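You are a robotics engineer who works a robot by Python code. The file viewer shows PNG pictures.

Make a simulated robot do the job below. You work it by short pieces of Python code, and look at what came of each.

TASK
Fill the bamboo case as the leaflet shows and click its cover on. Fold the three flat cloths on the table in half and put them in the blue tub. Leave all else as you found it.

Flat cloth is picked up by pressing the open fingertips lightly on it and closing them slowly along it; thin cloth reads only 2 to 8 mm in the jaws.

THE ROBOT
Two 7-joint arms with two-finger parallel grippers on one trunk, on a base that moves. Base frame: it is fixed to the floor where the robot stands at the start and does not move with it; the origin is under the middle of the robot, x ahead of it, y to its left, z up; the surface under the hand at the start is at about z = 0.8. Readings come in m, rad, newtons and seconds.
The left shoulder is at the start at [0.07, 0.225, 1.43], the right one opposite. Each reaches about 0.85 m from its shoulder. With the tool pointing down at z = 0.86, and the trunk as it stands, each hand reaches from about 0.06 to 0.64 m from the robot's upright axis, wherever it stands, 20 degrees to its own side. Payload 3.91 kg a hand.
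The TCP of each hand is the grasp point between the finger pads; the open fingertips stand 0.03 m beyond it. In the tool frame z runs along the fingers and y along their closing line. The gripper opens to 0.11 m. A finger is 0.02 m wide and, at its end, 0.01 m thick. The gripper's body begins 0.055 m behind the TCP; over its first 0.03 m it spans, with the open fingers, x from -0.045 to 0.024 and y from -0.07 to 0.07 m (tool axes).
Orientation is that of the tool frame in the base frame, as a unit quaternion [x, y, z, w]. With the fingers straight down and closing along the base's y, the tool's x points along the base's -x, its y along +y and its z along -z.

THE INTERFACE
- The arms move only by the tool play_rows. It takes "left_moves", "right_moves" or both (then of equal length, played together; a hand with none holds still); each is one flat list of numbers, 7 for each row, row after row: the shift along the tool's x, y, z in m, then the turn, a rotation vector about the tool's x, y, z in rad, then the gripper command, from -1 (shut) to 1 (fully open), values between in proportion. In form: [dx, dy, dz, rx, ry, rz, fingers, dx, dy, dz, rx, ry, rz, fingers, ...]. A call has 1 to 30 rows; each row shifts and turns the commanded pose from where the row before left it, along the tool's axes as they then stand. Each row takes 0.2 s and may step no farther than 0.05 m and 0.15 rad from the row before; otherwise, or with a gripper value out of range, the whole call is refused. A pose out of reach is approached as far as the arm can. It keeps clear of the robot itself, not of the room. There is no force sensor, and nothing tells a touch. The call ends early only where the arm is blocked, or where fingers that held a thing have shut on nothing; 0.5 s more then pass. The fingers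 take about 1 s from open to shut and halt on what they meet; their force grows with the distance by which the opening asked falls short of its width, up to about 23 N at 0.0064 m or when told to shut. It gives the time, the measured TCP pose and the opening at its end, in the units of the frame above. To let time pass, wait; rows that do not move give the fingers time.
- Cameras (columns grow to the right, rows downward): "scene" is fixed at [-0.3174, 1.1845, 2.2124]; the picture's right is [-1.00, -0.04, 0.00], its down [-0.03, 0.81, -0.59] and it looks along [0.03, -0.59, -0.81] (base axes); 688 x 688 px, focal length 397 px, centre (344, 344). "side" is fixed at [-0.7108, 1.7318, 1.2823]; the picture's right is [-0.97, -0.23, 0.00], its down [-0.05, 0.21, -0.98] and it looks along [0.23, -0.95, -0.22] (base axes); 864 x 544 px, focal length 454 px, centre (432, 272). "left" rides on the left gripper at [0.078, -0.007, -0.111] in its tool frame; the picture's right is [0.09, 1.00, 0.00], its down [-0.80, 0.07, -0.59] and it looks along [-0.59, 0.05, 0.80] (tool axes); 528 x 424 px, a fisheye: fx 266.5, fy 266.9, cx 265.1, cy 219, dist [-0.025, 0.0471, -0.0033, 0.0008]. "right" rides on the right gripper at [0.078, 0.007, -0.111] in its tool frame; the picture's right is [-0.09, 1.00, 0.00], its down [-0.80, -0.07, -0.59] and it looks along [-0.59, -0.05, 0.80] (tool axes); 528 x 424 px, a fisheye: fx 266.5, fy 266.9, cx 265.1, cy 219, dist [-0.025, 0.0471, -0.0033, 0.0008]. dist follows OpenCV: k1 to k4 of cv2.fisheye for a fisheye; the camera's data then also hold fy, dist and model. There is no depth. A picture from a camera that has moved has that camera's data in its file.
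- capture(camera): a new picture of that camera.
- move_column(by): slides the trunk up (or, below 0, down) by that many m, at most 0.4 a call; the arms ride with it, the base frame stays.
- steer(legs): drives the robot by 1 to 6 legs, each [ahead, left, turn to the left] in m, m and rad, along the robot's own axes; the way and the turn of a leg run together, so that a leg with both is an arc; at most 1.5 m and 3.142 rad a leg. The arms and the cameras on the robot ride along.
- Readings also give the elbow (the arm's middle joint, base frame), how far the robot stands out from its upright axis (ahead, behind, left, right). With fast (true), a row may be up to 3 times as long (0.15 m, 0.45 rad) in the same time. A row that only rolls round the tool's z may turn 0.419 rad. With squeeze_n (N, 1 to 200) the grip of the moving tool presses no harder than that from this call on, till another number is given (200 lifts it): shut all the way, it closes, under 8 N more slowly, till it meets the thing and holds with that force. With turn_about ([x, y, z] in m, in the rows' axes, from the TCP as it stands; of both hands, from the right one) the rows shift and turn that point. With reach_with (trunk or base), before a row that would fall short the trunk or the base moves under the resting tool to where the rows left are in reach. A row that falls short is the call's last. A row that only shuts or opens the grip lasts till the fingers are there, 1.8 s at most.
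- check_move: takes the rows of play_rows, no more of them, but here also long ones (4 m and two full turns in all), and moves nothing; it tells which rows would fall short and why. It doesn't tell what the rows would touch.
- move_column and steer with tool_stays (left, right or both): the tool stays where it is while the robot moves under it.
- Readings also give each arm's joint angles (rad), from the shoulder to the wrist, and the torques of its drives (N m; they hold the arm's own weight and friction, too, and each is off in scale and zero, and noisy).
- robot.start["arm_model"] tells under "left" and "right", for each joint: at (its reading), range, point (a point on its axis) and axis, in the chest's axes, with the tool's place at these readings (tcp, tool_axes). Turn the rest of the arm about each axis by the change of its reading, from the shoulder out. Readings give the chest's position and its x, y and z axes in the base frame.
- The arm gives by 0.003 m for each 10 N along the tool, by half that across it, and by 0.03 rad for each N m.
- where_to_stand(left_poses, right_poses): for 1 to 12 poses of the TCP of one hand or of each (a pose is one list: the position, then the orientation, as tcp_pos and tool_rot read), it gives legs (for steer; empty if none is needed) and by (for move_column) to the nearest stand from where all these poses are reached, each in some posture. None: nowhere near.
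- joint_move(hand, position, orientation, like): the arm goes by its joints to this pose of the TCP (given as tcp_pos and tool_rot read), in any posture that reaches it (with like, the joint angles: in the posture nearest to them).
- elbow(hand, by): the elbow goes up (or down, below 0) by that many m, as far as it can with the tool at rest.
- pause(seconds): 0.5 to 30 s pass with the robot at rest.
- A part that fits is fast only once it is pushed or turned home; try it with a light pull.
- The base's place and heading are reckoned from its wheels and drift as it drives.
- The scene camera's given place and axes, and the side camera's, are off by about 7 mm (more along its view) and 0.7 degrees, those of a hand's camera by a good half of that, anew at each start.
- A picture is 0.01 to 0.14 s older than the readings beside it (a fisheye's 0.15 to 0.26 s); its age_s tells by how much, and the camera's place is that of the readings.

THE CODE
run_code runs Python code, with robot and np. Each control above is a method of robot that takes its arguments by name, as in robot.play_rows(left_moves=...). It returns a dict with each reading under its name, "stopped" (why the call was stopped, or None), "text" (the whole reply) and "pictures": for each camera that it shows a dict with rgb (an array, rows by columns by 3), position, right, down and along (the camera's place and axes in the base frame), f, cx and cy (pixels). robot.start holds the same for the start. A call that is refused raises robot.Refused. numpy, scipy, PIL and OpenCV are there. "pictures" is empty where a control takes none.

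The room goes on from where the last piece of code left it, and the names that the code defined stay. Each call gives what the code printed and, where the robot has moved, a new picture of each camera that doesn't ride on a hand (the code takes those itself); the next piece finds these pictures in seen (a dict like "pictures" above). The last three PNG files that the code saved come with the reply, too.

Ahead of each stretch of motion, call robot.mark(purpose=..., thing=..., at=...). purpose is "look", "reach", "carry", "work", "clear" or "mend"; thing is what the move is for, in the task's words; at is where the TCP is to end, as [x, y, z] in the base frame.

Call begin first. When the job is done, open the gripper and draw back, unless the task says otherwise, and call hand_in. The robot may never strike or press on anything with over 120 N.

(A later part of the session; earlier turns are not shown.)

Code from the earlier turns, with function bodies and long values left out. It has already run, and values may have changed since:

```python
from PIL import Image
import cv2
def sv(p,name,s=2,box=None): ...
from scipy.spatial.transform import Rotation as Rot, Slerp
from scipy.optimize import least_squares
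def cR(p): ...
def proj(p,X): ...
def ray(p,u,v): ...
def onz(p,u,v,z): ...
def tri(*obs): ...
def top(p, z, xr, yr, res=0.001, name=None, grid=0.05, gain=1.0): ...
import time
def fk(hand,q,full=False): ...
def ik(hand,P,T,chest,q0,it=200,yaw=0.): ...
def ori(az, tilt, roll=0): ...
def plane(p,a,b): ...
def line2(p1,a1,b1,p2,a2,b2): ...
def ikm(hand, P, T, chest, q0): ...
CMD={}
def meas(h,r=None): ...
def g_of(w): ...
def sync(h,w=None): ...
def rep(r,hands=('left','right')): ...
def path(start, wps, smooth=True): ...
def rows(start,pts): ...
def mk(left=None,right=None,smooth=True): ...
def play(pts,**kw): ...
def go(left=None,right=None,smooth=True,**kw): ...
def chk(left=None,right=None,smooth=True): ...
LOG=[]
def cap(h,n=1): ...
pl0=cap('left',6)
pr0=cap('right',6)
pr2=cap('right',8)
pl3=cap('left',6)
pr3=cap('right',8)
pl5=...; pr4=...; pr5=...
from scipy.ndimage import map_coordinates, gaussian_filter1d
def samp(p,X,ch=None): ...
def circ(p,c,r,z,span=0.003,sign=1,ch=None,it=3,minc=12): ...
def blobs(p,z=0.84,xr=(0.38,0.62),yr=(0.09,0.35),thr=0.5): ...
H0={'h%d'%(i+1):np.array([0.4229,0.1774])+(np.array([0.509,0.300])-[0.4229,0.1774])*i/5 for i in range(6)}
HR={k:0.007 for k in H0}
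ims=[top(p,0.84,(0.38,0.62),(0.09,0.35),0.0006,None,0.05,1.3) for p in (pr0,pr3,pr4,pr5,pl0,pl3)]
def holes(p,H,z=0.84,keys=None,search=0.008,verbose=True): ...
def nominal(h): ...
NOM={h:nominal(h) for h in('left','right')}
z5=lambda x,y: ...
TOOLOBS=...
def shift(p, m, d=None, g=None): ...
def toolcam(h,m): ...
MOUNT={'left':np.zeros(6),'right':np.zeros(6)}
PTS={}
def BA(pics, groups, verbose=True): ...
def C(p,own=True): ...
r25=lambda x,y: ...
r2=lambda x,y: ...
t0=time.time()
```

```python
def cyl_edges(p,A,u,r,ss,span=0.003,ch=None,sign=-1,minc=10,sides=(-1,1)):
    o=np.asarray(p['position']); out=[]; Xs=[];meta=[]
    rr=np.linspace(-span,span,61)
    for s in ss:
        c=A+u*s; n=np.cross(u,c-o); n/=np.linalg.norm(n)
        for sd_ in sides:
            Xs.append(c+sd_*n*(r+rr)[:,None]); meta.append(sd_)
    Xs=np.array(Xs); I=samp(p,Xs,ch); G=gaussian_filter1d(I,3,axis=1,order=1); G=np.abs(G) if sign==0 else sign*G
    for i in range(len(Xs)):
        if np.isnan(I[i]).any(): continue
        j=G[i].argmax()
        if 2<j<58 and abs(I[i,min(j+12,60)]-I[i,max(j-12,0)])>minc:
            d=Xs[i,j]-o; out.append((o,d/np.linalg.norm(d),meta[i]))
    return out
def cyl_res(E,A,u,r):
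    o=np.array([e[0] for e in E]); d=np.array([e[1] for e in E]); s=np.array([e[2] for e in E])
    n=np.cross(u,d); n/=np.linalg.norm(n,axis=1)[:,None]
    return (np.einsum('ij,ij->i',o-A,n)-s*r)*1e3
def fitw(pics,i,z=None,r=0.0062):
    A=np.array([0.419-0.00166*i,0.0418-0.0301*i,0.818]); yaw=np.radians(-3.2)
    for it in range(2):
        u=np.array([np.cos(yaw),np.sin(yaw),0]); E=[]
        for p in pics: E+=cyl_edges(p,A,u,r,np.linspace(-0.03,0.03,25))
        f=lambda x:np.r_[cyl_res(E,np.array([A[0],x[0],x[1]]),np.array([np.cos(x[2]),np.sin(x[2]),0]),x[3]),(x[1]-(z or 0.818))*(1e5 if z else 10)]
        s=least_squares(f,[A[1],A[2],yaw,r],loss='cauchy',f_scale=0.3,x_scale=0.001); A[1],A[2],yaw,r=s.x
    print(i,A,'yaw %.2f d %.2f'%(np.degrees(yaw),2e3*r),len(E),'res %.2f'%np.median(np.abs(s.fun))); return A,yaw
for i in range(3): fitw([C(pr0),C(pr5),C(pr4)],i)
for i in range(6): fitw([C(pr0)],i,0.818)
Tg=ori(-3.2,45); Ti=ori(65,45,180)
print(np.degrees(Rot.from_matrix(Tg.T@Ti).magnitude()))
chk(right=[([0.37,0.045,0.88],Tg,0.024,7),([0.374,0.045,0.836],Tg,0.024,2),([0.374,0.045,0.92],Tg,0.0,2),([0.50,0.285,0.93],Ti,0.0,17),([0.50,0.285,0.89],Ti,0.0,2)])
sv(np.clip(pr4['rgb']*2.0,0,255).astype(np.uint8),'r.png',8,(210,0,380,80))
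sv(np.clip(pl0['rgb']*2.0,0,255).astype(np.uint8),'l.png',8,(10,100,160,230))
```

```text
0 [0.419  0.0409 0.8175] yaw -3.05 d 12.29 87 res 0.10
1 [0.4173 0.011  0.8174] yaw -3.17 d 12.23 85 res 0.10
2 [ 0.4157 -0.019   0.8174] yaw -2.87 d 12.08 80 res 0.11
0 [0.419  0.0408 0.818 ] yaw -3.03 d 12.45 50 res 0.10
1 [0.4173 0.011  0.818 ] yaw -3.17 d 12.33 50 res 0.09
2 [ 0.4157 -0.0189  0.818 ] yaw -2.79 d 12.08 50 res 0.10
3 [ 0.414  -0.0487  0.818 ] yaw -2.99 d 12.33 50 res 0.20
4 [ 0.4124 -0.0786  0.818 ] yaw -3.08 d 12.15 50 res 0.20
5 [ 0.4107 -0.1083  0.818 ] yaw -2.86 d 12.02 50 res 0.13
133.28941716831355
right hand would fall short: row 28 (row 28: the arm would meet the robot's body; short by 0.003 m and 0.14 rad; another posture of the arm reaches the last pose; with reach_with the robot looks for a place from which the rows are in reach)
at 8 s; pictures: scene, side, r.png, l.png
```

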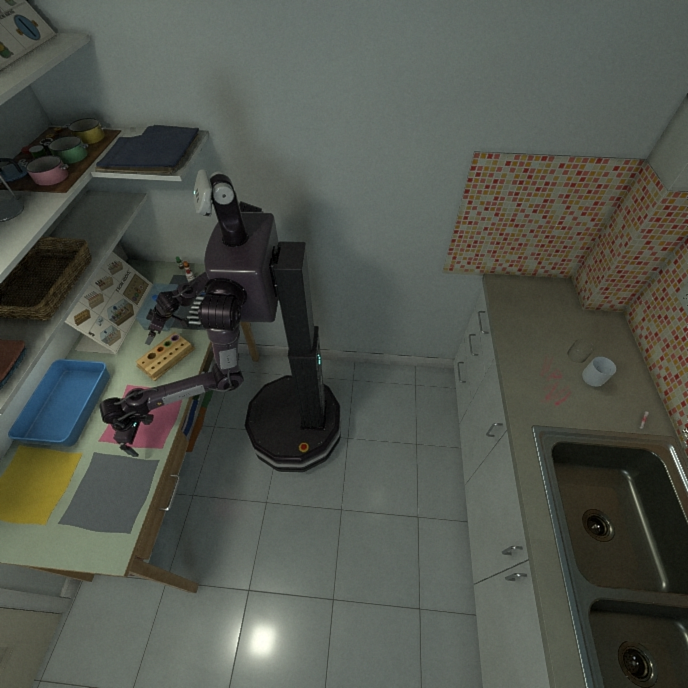

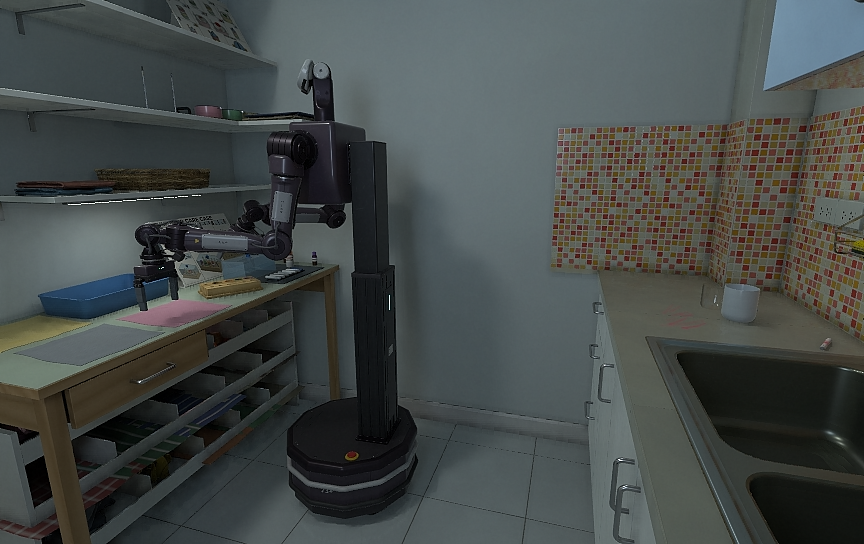

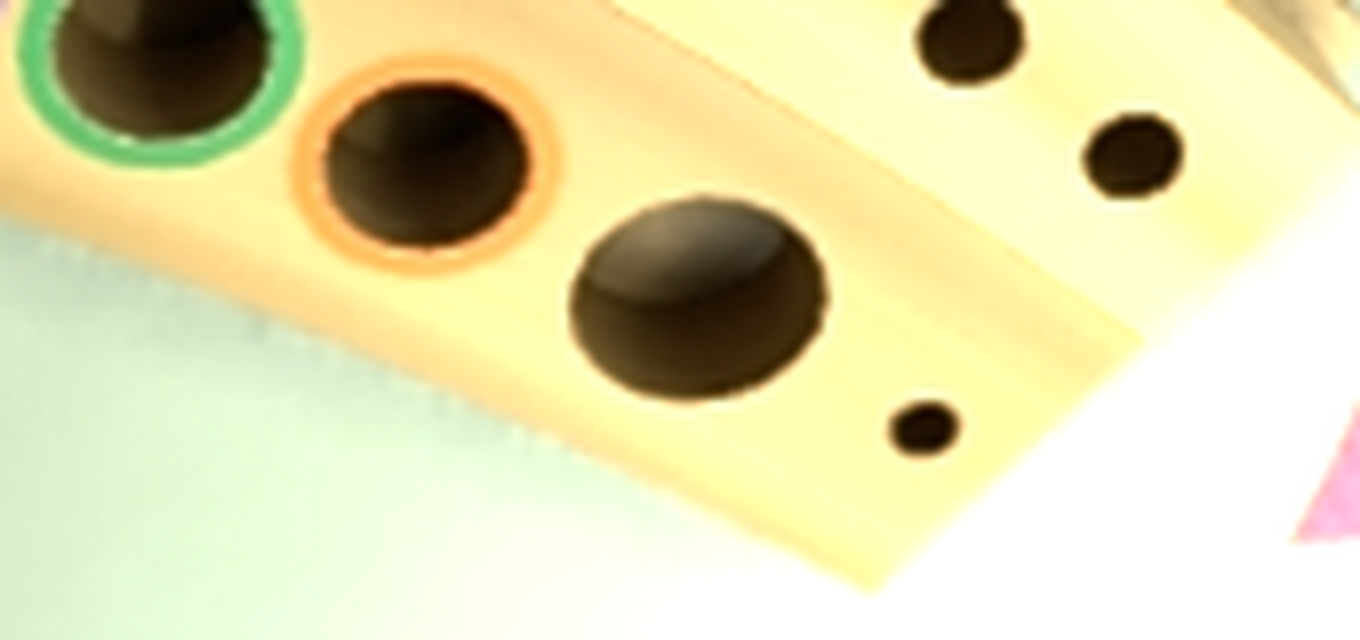

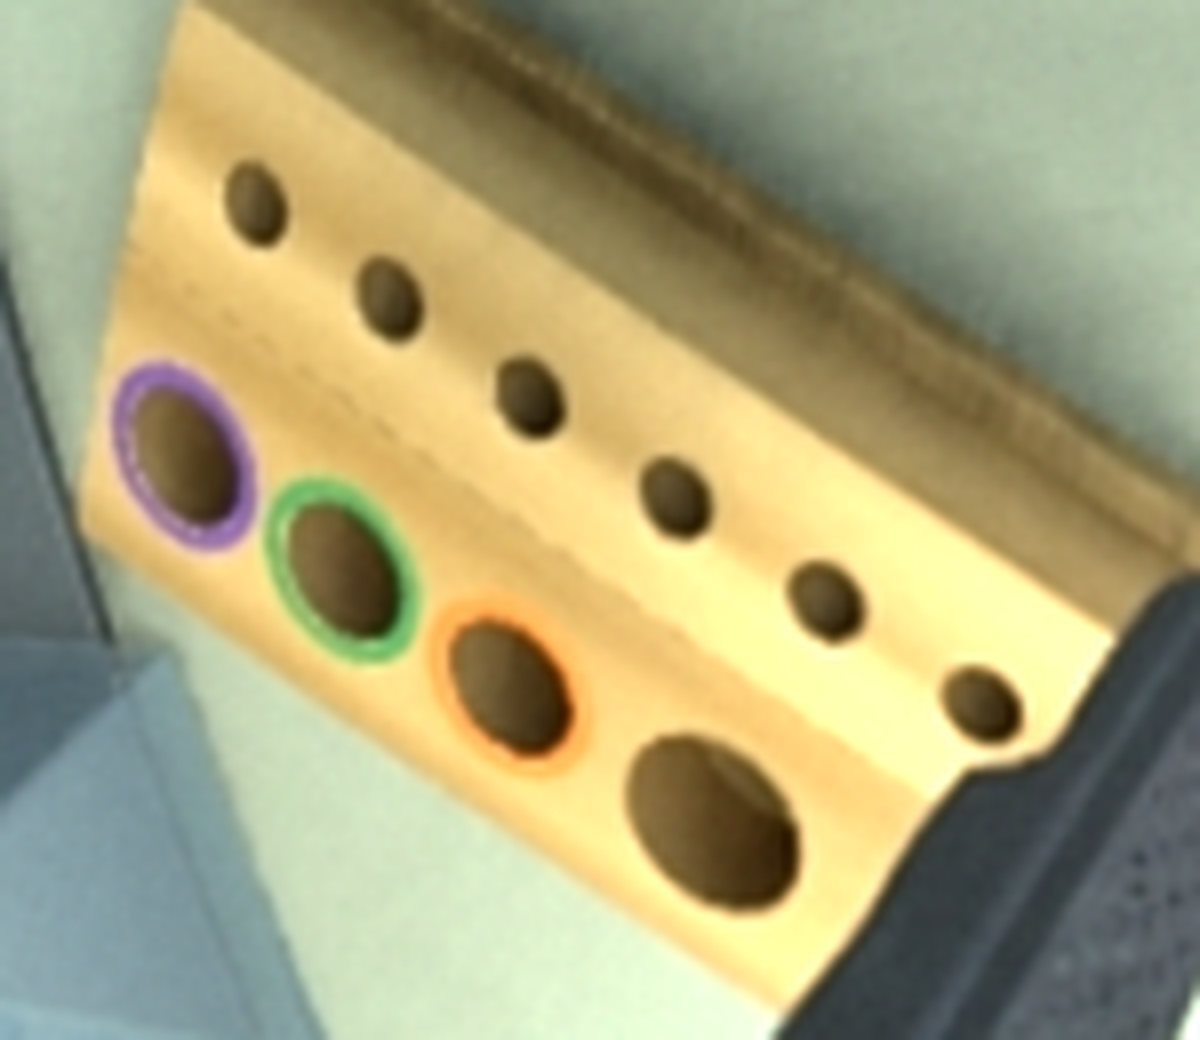

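```python
def depth_at(p,uv,c,r):
    o=np.asarray(p['position']); d=ray(p,*uv); a=d[:2]@d[:2]; b=2*(o[:2]-c[:2])@d[:2]; cc=(o[:2]-c[:2])@(o[:2]-c[:2])-r*r
    t=(-b+np.sqrt(b*b-4*a*cc))/2/a; return o+t*d
print('big bottom',depth_at(C(pr4),(210+680.5/8-.5,305.5/8-.5),PTS['big'],0.0178),'green',depth_at(C(pr4),(210+150.5/8-.5,45.5/8-.5),PTS['green'],0.0134),'orange',depth_at(C(pr4),(210+430.5/8-.5,150.5/8-.5),PTS['orange'],0.0134))
def ck(h,wps):
    pts=path(CMD[h],wps); P,T=CMD[h][:2]; out=[]
    if len(pts)>30:
        idx=np.unique(np.round(np.linspace(0,len(pts)-1,30)).astype(int)); pts=[pts[i] for i in idx]
    for p,t,w in pts:
        out+=[float(x) for x in T.T@(p-P)]+[float(x) for x in Rot.from_matrix(T.T@t).as_rotvec()]+[g_of(w)]; P,T=p,t
    return robot.check_move(**{h+'_moves':out})['text'][:230]
for a in (45,55):
  Tg=ori(-3.2,a)
  for az in (55,70,85,100):
    Ti=ori(az,90-a,180)
    for hk in ('h6','h1'):
        P=PTS[hk]+[0,0,0.045]-0.022*Ti[:,2]
        print(a,az,hk,ck('right',[([0.37,0.045,0.88],Tg,0.024,7),([0.374,0.045,0.836],Tg,0.024,2),([0.374,0.045,0.92],Tg,0.0,2),(P+[0,0,0.03],Ti,0.0,17),(P-[0,0,0.02],Ti,0.0,2)]))
```

```text
big bottom [0.5506 0.2486 0.8121] green [0.4985 0.1762 0.8094] orange [0.5209 0.2128 0.8099]
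45 55 h6 right hand would fall short: row 28 (row 28: the arm would meet the robot's body; short by 0.002 m and 0.087 rad; another posture of the arm reaches the last pose; with reach_with the robot looks for a place from which the rows ar
45 55 h1 right hand would fall short: row 28 (row 28: the arm would meet the robot's body; short by 0.001 m and 0.14 rad; another posture of the arm reaches the last pose; with reach_with the robot looks for a place from which the rows are
45 70 h6 right hand would fall short: row 27, 28 (row 27: the arm would meet the robot's body; short by 0.004 m and 0.07 rad; another posture of the arm reaches the last pose; with reach_with the robot looks for a place from which the rows
45 70 h1 right hand would fall short: row 25, 27, 28 (row 25: joint 5, 7 at its end (1 is at the shoulder); short by 0.007 m and 0.14 rad; another posture of the arm reaches the last pose; with reach_with the robot looks for a place from w
45 85 h6 right hand would fall short: row 27, 28 (row 27: the arm would meet the robot's body; short by 0.004 m and 0.07 rad; another posture of the arm reaches the last pose; with reach_with the robot looks for a place from which the rows
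45 85 h1 right hand would fall short: row 21, 23, 24, 25, 26, 27, 28, 29, 30 (row 21: the arm would meet the robot's body; short by 0.006 m and 0.07 rad; another posture of the arm reaches the last pose; with reach_with the robot looks for
45 100 h6 right hand would fall short: row 21 (row 21: joint 5, 7 at its end (1 is at the shoulder); short by 0.012 m and 0.052 rad; another posture of the arm reaches the last pose; with reach_with the robot looks for a place from which th
45 100 h1 right hand would fall short: row 23, 24, 25, 26, 27, 28, 29, 30 (row 23: the arm would meet the robot's body; short by 0.004 m and 0.035 rad; another posture of the arm reaches the last pose; with reach_with the robot looks for a 
55 55 h6 right hand would fall short: row 23, 28 (row 23: the arm would meet the robot's body; short by 0.006 m and 0.035 rad; another posture of the arm reaches the last pose; with reach_with the robot looks for a place from which the row
55 55 h1 right hand would fall short: row 25 (row 25: the arm would meet the robot's body; short by 0.007 m and 0.14 rad; another posture of the arm reaches the last pose; with reach_with the robot looks for a place from which the rows are
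55 70 h6 right hand would fall short: row 23, 27, 28 (row 23: the arm would meet the robot's body; short by 0.016 m and 0.105 rad; another posture of the arm reaches the last pose; with reach_with the robot looks for a place from which the
55 70 h1 right hand would fall short: row 24, 26, 27, 28 (row 24: the arm would meet the robot's body; short by 0.007 m and 0.105 rad; another posture of the arm reaches the last pose; with reach_with the robot looks for a place from which
55 85 h6 right hand would fall short: row 23, 26, 27, 28 (row 23: the arm would meet the robot's body; short by 0.022 m and 0.122 rad; another posture of the arm reaches the last pose; with reach_with the robot looks for a place from which
55 85 h1 right hand would fall short: row 25, 26, 27, 28, 29, 30 (row 25: the arm would meet the robot's body; short by 0.003 m and 0.052 rad; another posture of the arm reaches the last pose; with reach_with the robot looks for a place fr
55 100 h6 right hand would fall short: row 22, 23, 24, 25, 26, 27, 28 (row 22: the arm would meet the robot's body; short by 0.007 m and 0.035 rad; another posture of the arm reaches the last pose; with reach_with the robot looks for a plac
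55 100 h1 right hand would fall short: row 28, 29, 30 (row 28: the arm would meet the robot's body; short by 0.001 m and 0.122 rad; another posture of the arm reaches the last pose; with reach_with the robot looks for a place from which the
at 8 s; pictures: scene, side
```

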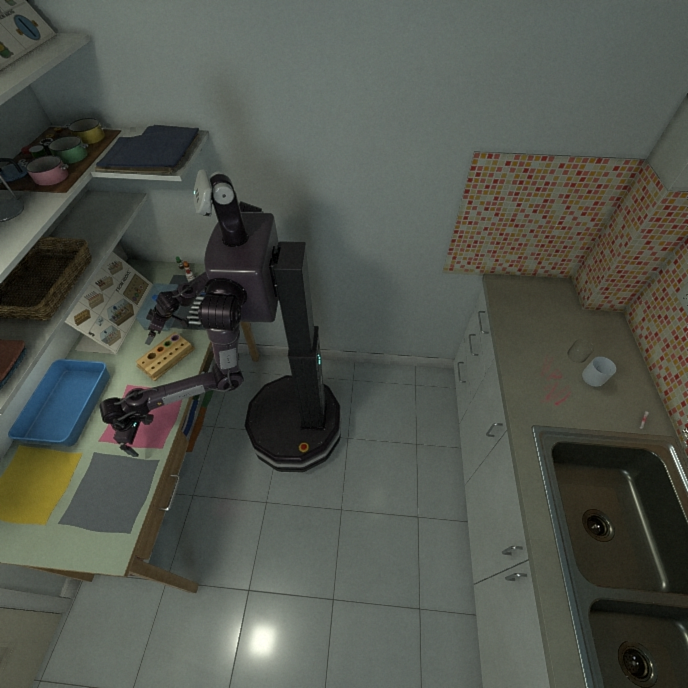

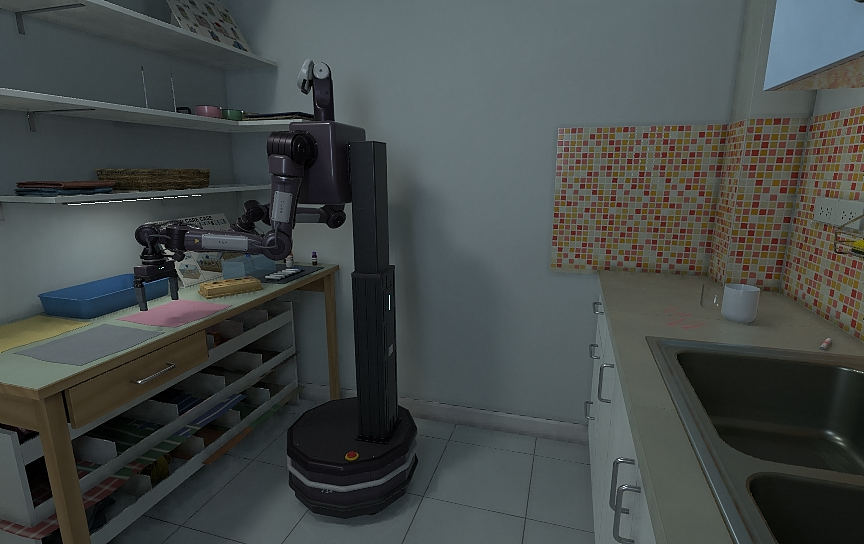

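```python
def ckp(h,pts):
    P,T=CMD[h][:2]; out=[]
    for p,t,w in pts:
        out+=[float(x) for x in T.T@(p-P)]+[float(x) for x in Rot.from_matrix(T.T@t).as_rotvec()]+[g_of(w)]; P,T=p,t
    return robot.check_move(**{h+'_moves':out})['text'][:140]
def sl(A,B,s): return Slerp([0,1],Rot.from_matrix([A,B]))(s).as_matrix()
Tg=ori(-3.2,45)
for az in (35,55,70):
    Ti=ori(az,45,180)
    for hk,y in (('h6',0.041),('h1',-0.108)):
        P=PTS[hk]+[0,0,0.045]-0.022*Ti[:,2]
        pre=[[np.array([0.37,y,0.88]),Tg,0.02],[np.array([0.374,y,0.836]),Tg,0.02]]
        rv=Rot.from_matrix(Tg.T@Ti).as_rotvec()
        a=path(pre[-1],[([0.39,y+0.01,0.91],sl(Tg,Ti,0.1),0,2),((P+[0.39,y,0.9])/2+[0,0,0.05],sl(Tg,Ti,0.65),0,9),(P+[0,0,0.03],Ti,0,15),(P-[0,0,0.02],Ti,0.0,2)])
        print(az,hk,np.round(rv,2),ckp('right',pre+a))
```

```text
35 h6 [0.   0.64 2.6 ] every row is in reach
35 h1 [0.   0.64 2.6 ] every row is in reach
55 h6 [0.   0.89 2.27] right hand would fall short: row 28 (row 28: the arm would meet the robot's body; short by 0.005 m and 0.07 rad; another posture of the arm 
55 h1 [0.   0.89 2.27] right hand would fall short: row 16, 21, 22, 23, 24, 25, 26, 27, 28, 29 (row 16: joint 5, 7 at its end (1 is at the shoulder); short by 0.00
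70 h6 [0.   1.06 2.01] right hand would fall short: row 13, 23, 24, 25, 26, 27, 28, 29 (row 13: joint 5, 7 at its end (1 is at the shoulder); short by 0.012 m and 
70 h1 [0.   1.06 2.01] right hand would fall short: row 13, 14, 15, 16, 17, 18, 19, 20, 21, 22, 23, 24, 25, 26, 27, 28, 29 (row 13: joint 5, 7 at its end (1 is at
at 8 s; pictures: scene, side
```

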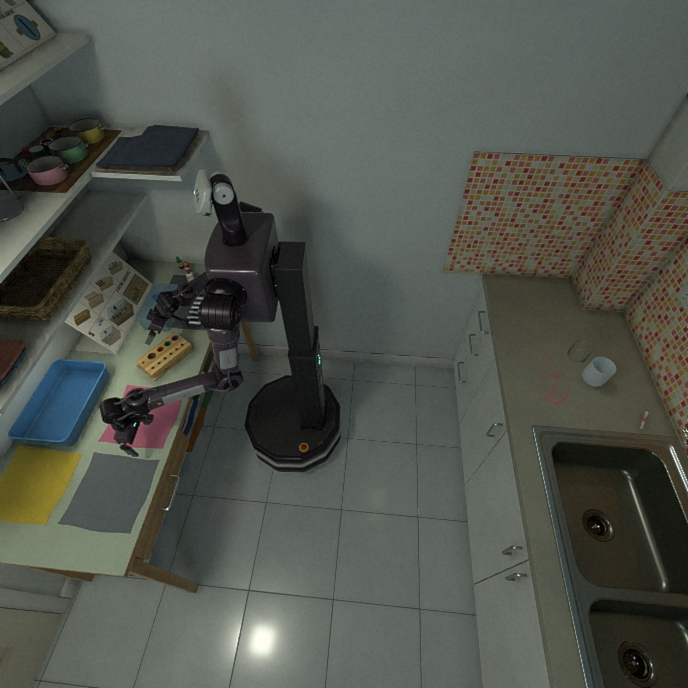

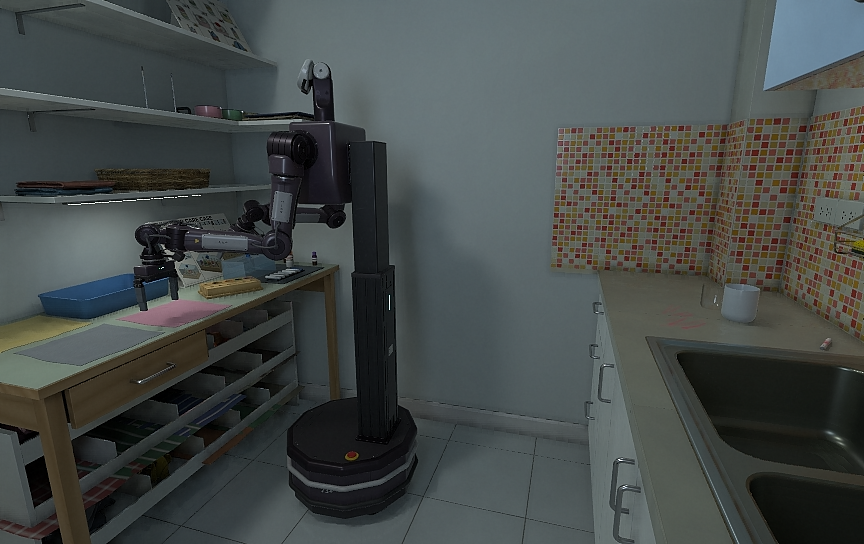

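```python
def tool_T(p):  # finer tool orientation from the camera's data
    return cR(p).T@NOM[p['hand']][0].T
def gT(az,a,c):  # TCP so that the lowest fingertip corner is at c
    T=ori(az,a); return np.array(c)-0.01*T[:,0]-0.03*T[:,2],T
uw=np.array([np.cos(np.radians(-3.05)),np.sin(np.radians(-3.05)),0])
WC=[np.array([0.419-0.00163*i,0.0409-0.02992*i,0.8175]) for i in range(6)]
Pg,Tg=gT(-3.05,45,WC[0]-0.0165*uw-[0,0,0.0095]); print(Pg)
Ppre=Pg+[-0.008,0,0.035]
robot.mark(purpose='reach',thing='wick',at=list(map(float,Pg)))
go(right=[([0.40,0.075,0.915],sl(CMD['right'][1],Tg,0.8),0.04,5),(Ppre,Tg,0.024,4)])
pa=cap('right',6); pa['grp']=0
Image.fromarray(pa['rgb']).rotate(180).resize((1320,1060),Image.LANCZOS).save('r.png')
```

```text
[0.3884 0.0425 0.8363]
t 11.1 stopped None chest [0.004  0.2024 1.3401] base [0.0016, 0.2026, 0.011]
  right [0.3802 0.0421 0.8712] err mm [-0.2 -0.4 -0.1] rot err deg [ 0.04 -0.03 -0.03] w 0.0238 
    q [ 0.555  0.883 -1.84   1.991  0.922 -1.023  0.979] el [0.177, -0.241, 1.163] tau [6.76, 2.78, 4.54, 7.19, 1.22, 0.55, -0.11]
at 11 s; pictures: scene, side, r.png
```

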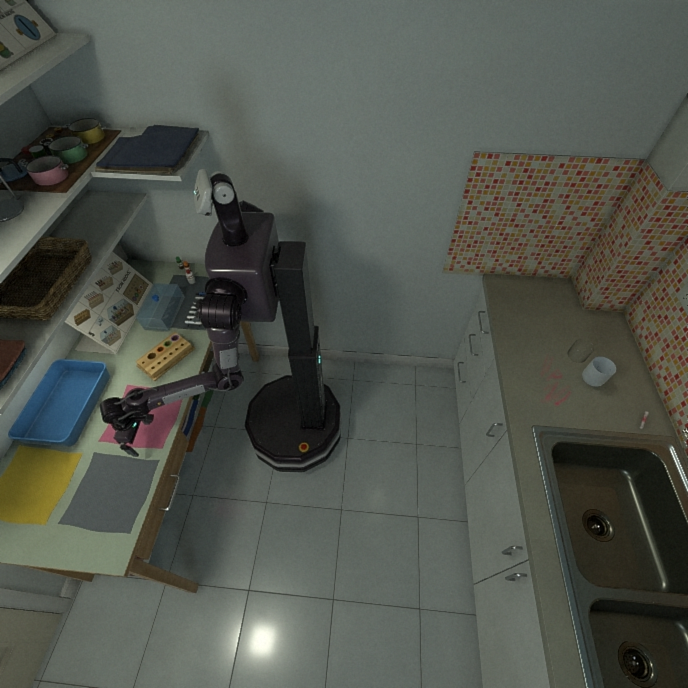

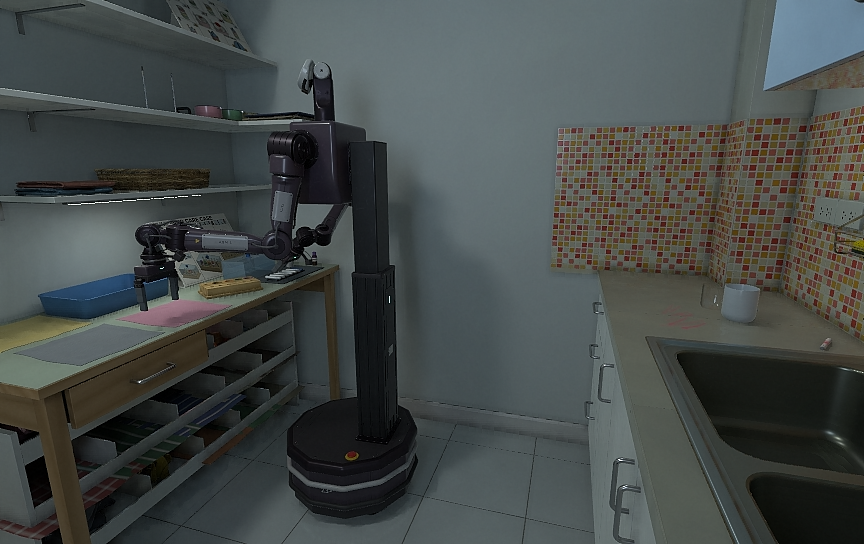

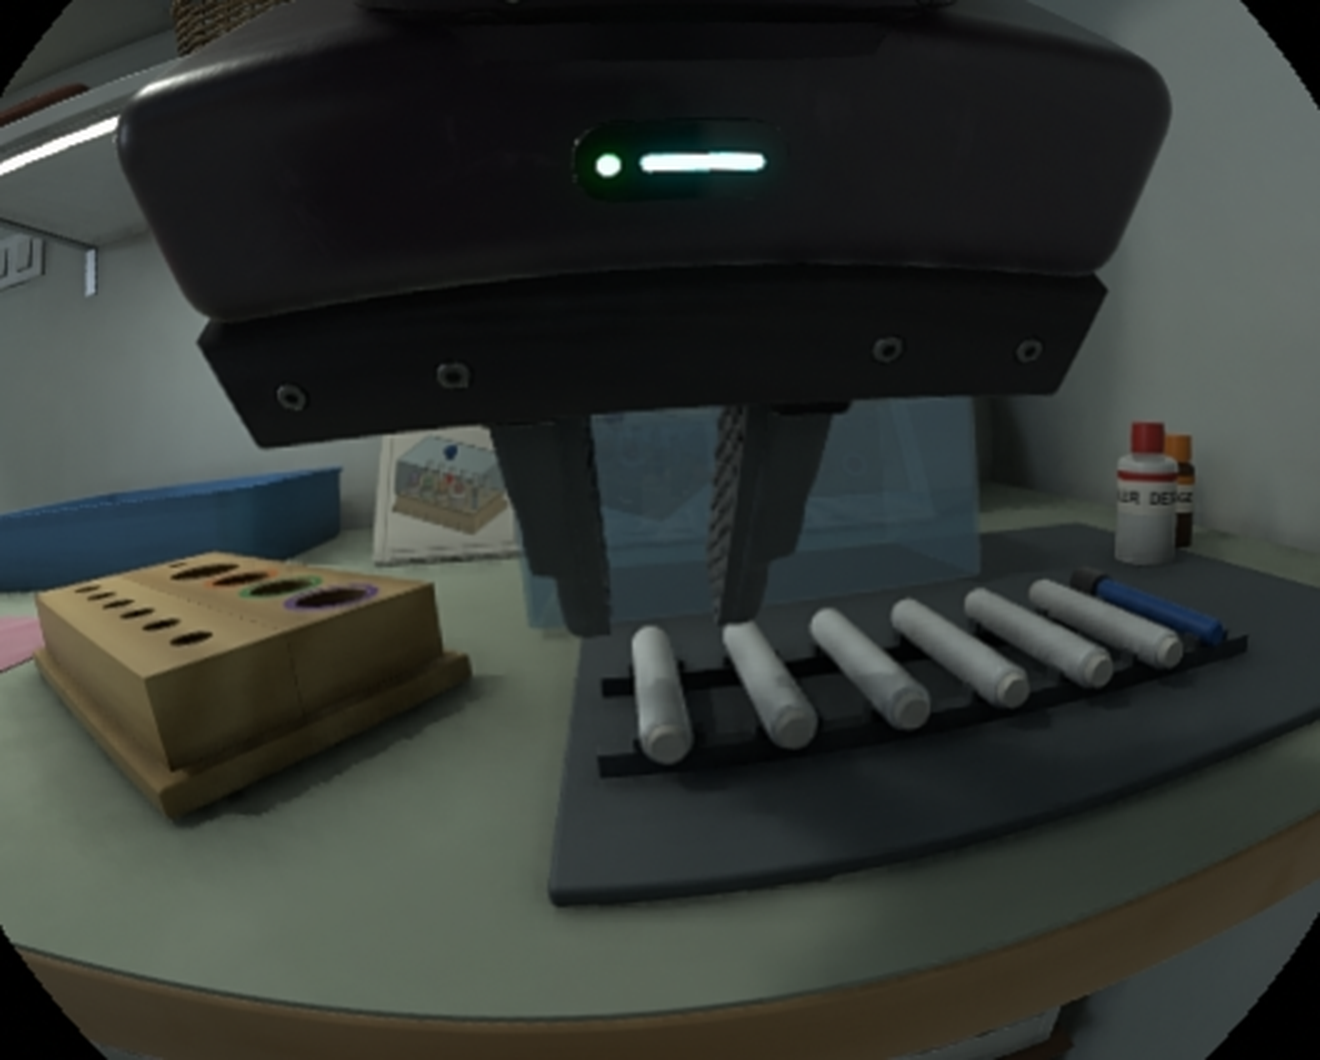

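```python
def view(p,box,s,name,gain=1.5,pts=(),rot=False,gamma=1.0,lines=()):
    im=Image.fromarray(p['rgb']).crop(box); im=im.resize((int(im.width*s),int(im.height*s)),Image.BICUBIC)
    a=np.clip(255*(np.array(im)/255.*gain)**gamma,0,255).astype(np.uint8).copy()
    tf=lambda X:np.round(((proj(p,X)-box[:2]+0.5)*s-0.5)*16).astype(np.int32)
    for X in pts: cv2.circle(a,tuple(int(v) for v in tf(X)),40,(255,0,0),-1,cv2.LINE_AA,4)
    for Ln in lines: cv2.polylines(a,[tf(np.array(Ln))],False,(0,255,0),1,cv2.LINE_AA,4)
    if rot: a=a[::-1,::-1]
    if name: Image.fromarray(a).save(name)
    return a
def ring(c,u,r,n=40):
    u=np.array(u,float); a=np.cross(u,[0.3,0.5,0.8]); a/=np.linalg.norm(a); b=np.cross(u,a); t=np.linspace(0,2*np.pi,n)
    return np.array(c)+r*(np.outer(np.cos(t),a)+np.outer(np.sin(t),b))
def seg(a,b,n=12): return np.linspace(np.array(a,float),np.array(b,float),n)
for i in range(6): fitw([C(pr0),C(pr5),C(pa)],i)
Ls=[]
for i in range(3): Ls+=[ring(WC[i]-0.038*uw,uw,0.0045),ring(WC[i]+0.038*uw,uw,0.0045),ring(WC[i]-0.035*uw,uw,0.006)]
view(C(pa),(170,95,310,190),10,'r.png',2.2,lines=Ls,gamma=0.7)
view(C(pr0),(230,45,325,130),12,'r4.png',2.0,lines=Ls,gamma=0.7);
```

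```text
0 [0.419  0.041  0.8175] yaw -3.17 d 12.32 135 res 0.13
1 [0.4173 0.011  0.8175] yaw -2.87 d 12.33 126 res 0.11
2 [ 0.4157 -0.0189  0.8182] yaw -2.58 d 12.17 114 res 0.11
3 [ 0.414  -0.0487  0.8185] yaw -2.88 d 12.17 100 res 0.11
4 [ 0.4124 -0.0783  0.8188] yaw -2.79 d 12.07 100 res 0.12
5 [ 0.4107 -0.108   0.8189] yaw -2.76 d 11.97 100 res 0.11
at 11 s; pictures: r.png, r4.png
```

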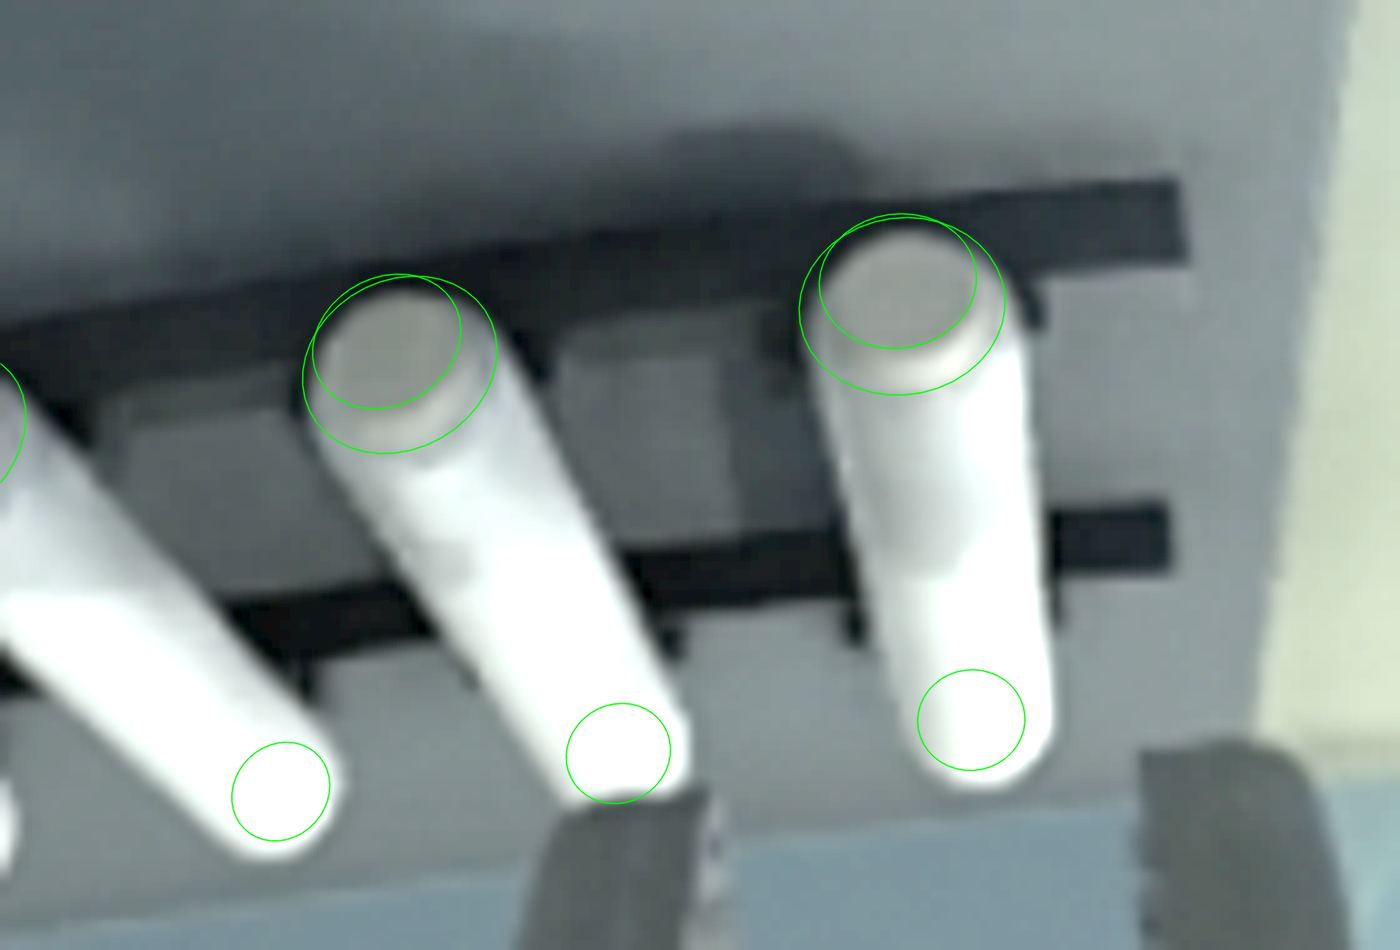

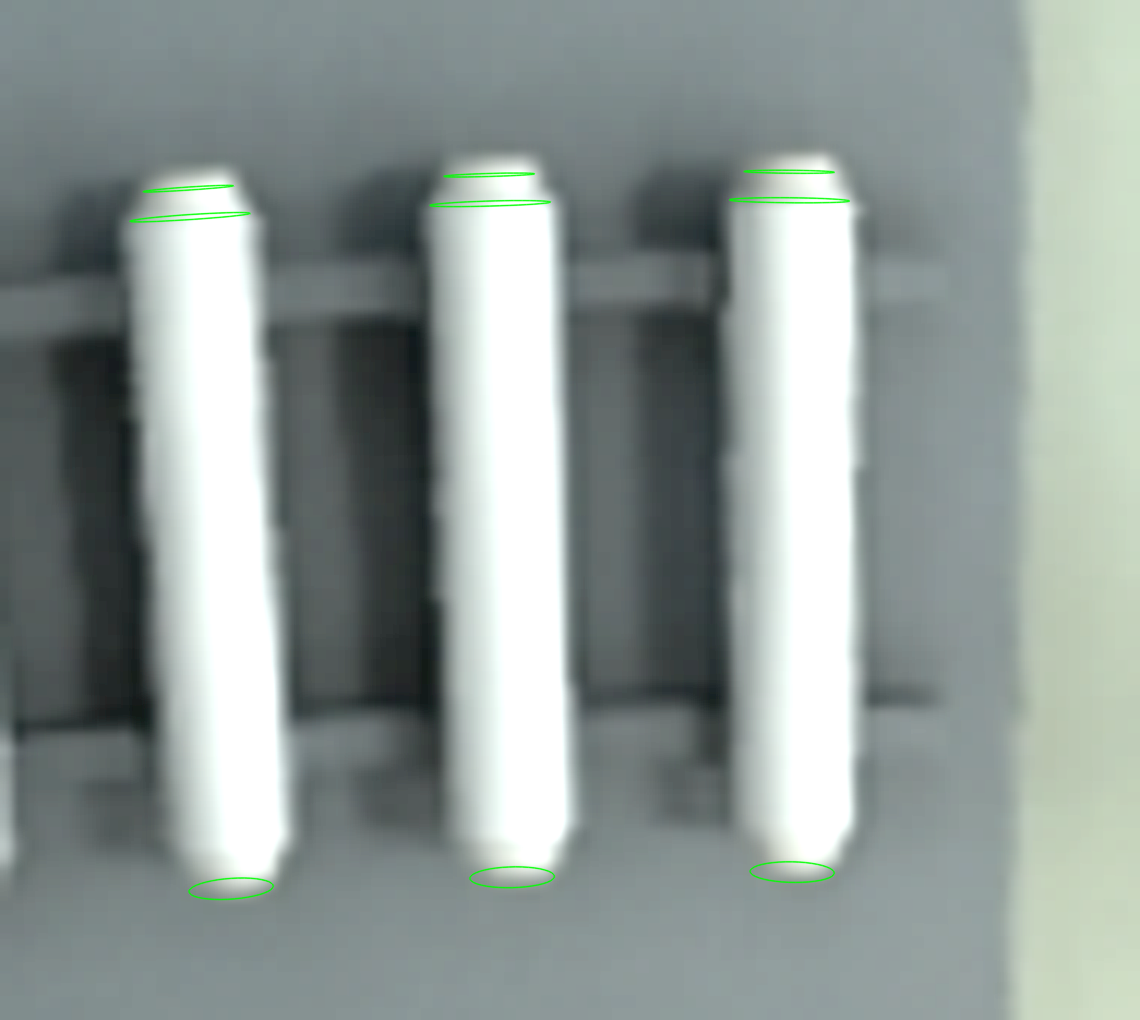

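```python
def px(box,s,x,y): return box[0]+(x+.5)/s-.5,box[1]+(y+.5)/s-.5
b1=(170,95);b2=(230,45)
print('rail top front end',tri((C(pa),*px(b1,10,1187,262)),(C(pr0),*px(b2,12,945,255))))
print('far rail top front end',tri((C(pa),*px(b1,10,1171,575)),(C(pr0),*px(b2,12,943,708))))
def onx(p,uv,x):
    d=ray(p,*uv); o=np.asarray(p['position']); return o+d*(x-o[0])/d[0]
for n,uv in (('rail bottom',(1178,178)),('rail top',(1187,262)),('stop top',(1043,330)),('stop top2',(765,355))): print(n,onx(C(pa),px(b1,10,*uv),0.3905))
print('mat corner',tri((C(pa),*r25(552,888)),(C(pr0),*r2(630,69))))
print('near end',tri((C(pa),*px(b1,10,895,292)),(C(pr0),*px(b2,12,790,165))))
```

```text
rail top front end (array([0.3909, 0.0593, 0.8128]), [array([-0.5, -0. ]), array([0.3, 0. ])])
far rail top front end (array([0.4405, 0.0566, 0.8131]), [array([-0.1, -0. ]), array([0.1, 0. ])])
rail bottom [0.3905 0.0597 0.807 ]
rail top [0.3905 0.0596 0.8131]
stop top [0.3905 0.0505 0.8168]
stop top2 [0.3905 0.0336 0.8163]
mat corner (array([0.3504, 0.0706, 0.8059]), [array([-0.5, -0. ]), array([ 0.2, -0. ])])
near end (array([0.3803, 0.0429, 0.8187]), [array([0.1, 0. ]), array([-0.1, -0. ])])
at 11 s; pictures: none, as the robot has not moved
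```

```python
WC=[np.array([0.419-0.00163*i,0.041-0.02982*i,0.8185]) for i in range(6)]
def wgrasp(i): return gT(-3.0,45,WC[i]-0.0145*uw-[0,0,0.0087])
Pg,Tg=wgrasp(0); print(Pg)
go(right=[(Pg+[-0.001,0,0.008],Tg,0.024,2),(Pg,Tg,0.024,2),(None,None,None,1),(None,None,0.0,1)])
pb=cap('right',6); pb['grp']=0
Ls=[ring(WC[0]-0.0385*uw,uw,0.0045),ring(WC[0]+0.0385*uw,uw,0.0045),ring(WC[0]-0.0355*uw,uw,0.006)]
view(C(pb),(170,130,350,270),7,'r.png',2.0,lines=Ls,gamma=0.8,rot=True);
Ti=ori(35,45,180); P=PTS['h6']+[0,0,0.045]-0.022*Ti[:,2]
for az in (35,45,55):
    Ti=ori(az,45,180)
    print(az,ckp('right',path(CMD['right'],[(Pg+[0,0,0.03],Tg,0,2),([0.40,0.07,0.92],sl(Tg,Ti,0.15),0,3),(P+[-0.01,-0.02,0.04],sl(Tg,Ti,0.95),0,15),(P+[0,0,0.01],Ti,0,3),(P-[0,0,0.02],Ti,0.0,2)])))
```

```text
[0.3904 0.0425 0.8381]
t 12.8 stopped None chest [0.004  0.2025 1.3401] base [0.0016, 0.2026, 0.011]
  right [0.3897 0.0423 0.8377] err mm [-0.7 -0.2 -0.4] rot err deg [ 0.04 -0.03 -0.08] w 0.0108 
    q [ 0.517  0.838 -1.794  1.866  0.819 -0.97   1.077] el [0.176, -0.231, 1.151] tau [7.12, 3.2, 4.72, 7.3, 1.2, 0.56, -0.09]
35 every row is in reach
45 every row is in reach
55 every row is in reach
at 13 s; pictures: scene, side, r.png
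```

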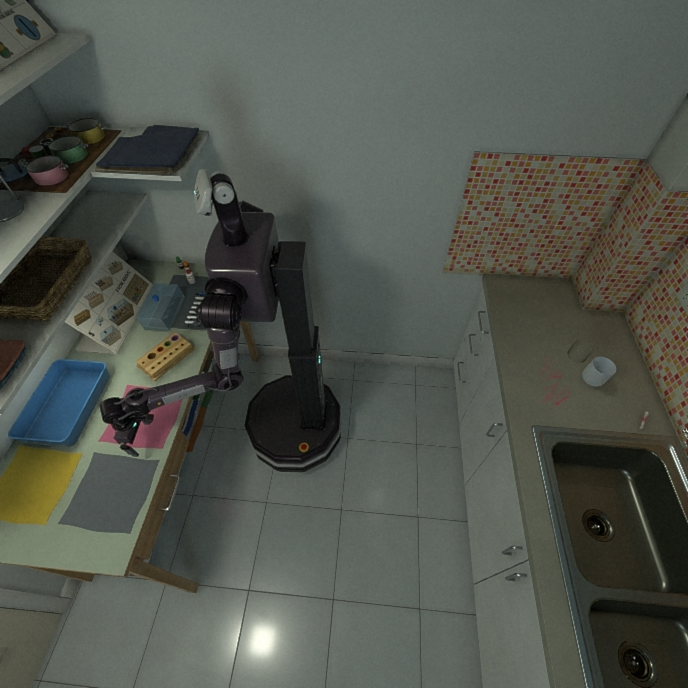

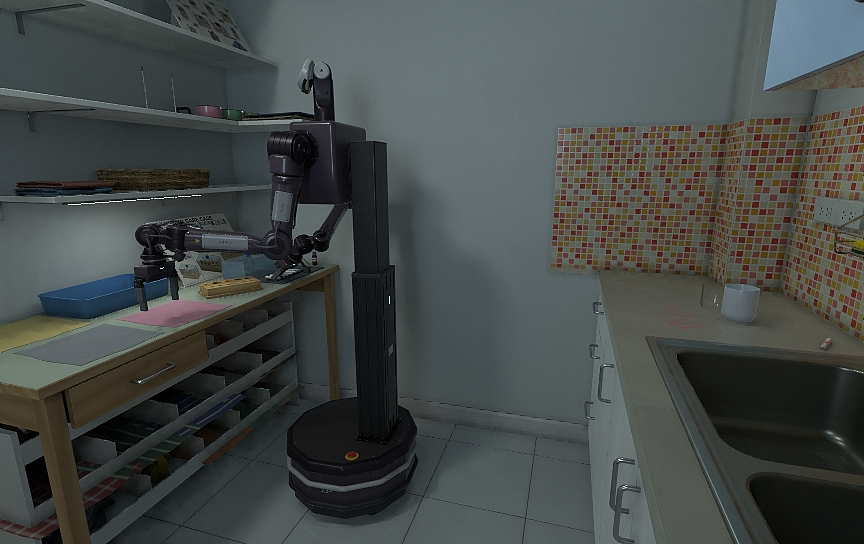

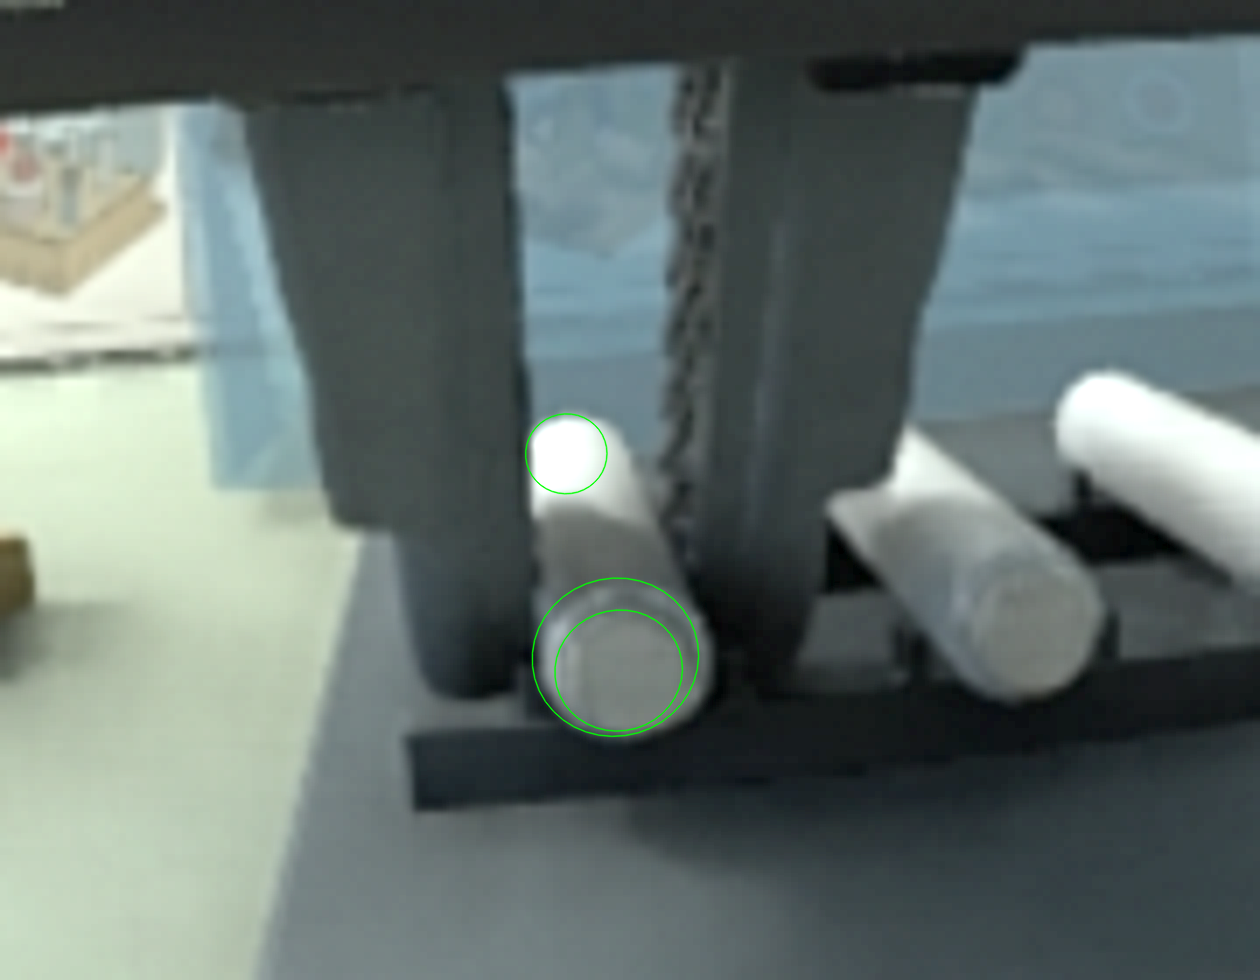

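```python
def inhand(p,i):
    P=p['tcp'][0]; T=tool_T(p)
    tip=T.T@(WC[i]+0.0385*uw-P); u=T.T@uw; tip[1]=0; u[1]=0; return tip,u/np.linalg.norm(u)
tip,ut=inhand(pb,0); print(tip,np.degrees(np.arctan2(-ut[0],ut[2])))
def ipose(tip,ut,X,az):
    T=ori(az,np.degrees(np.arctan2(-ut[0],ut[2])),180); return np.array(X)-T@tip,T
def carry_wps(Pg,Tg,P,Ti,n=15):
    return [(Pg+[0,0,0.028],Tg,0,2),(Pg+(P-Pg)*[0.12,0.12,0]+[0,0,0.085],sl(Tg,Ti,0.15),0,3),(P+(Pg-P)*[0.08,0.08,0]+[0,0,0.025],sl(Tg,Ti,0.95),0,n),(P,Ti,0,3)]
AZ=50
P,Ti=ipose(tip,ut,PTS['h6']+[0,0,0.008],AZ); print(P,Ti@ut)
pts=mk(right=carry_wps(Pg,Tg,P,Ti))
print(np.array([p+t@tip for p,t,w in pts['right']])[::2])
print(ckp('right',pts['right']))
robot.mark(purpose='carry',thing='wick',at=list(map(float,P-[0,0,0.035])))
play(pts)
pc=cap('right',6); pc['grp']=0
sv(pc,'r.png',2.5)
```

```text
[-0.0344  0.      0.0615] 45.02485951737311
[0.4956 0.2908 0.9141] [ 0. -0. -1.]
[[0.4581 0.039  0.8319]
 [0.4592 0.0404 0.8653]
 [0.4659 0.0585 0.8943]
 [0.4706 0.078  0.8911]
 [0.4757 0.1035 0.8869]
 [0.4808 0.1338 0.8822]
 [0.4858 0.1671 0.8778]
 [0.4906 0.2017 0.8741]
 [0.4952 0.2357 0.8716]
 [0.4993 0.2669 0.8706]
 [0.5037 0.29   0.8666]
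 [0.508  0.3055 0.8463]]
every row is in reach
t 19.3 stopped None chest [0.0042 0.2041 1.3404] base [0.0016, 0.2026, 0.011]
  right [0.4945 0.2896 0.9139] err mm [-1.1 -1.2 -0.2] rot err deg [-0.09  0.07  0.19] w 0.0108 
    q [-0.014 -0.141 -0.372  1.593 -0.386 -0.897  2.991] el [0.086, 0.027, 1.044] tau [7.64, -4.27, -1.96, 11.69, -0.24, 1.21, -0.09]
at 19 s; pictures: scene, side, r.png
```

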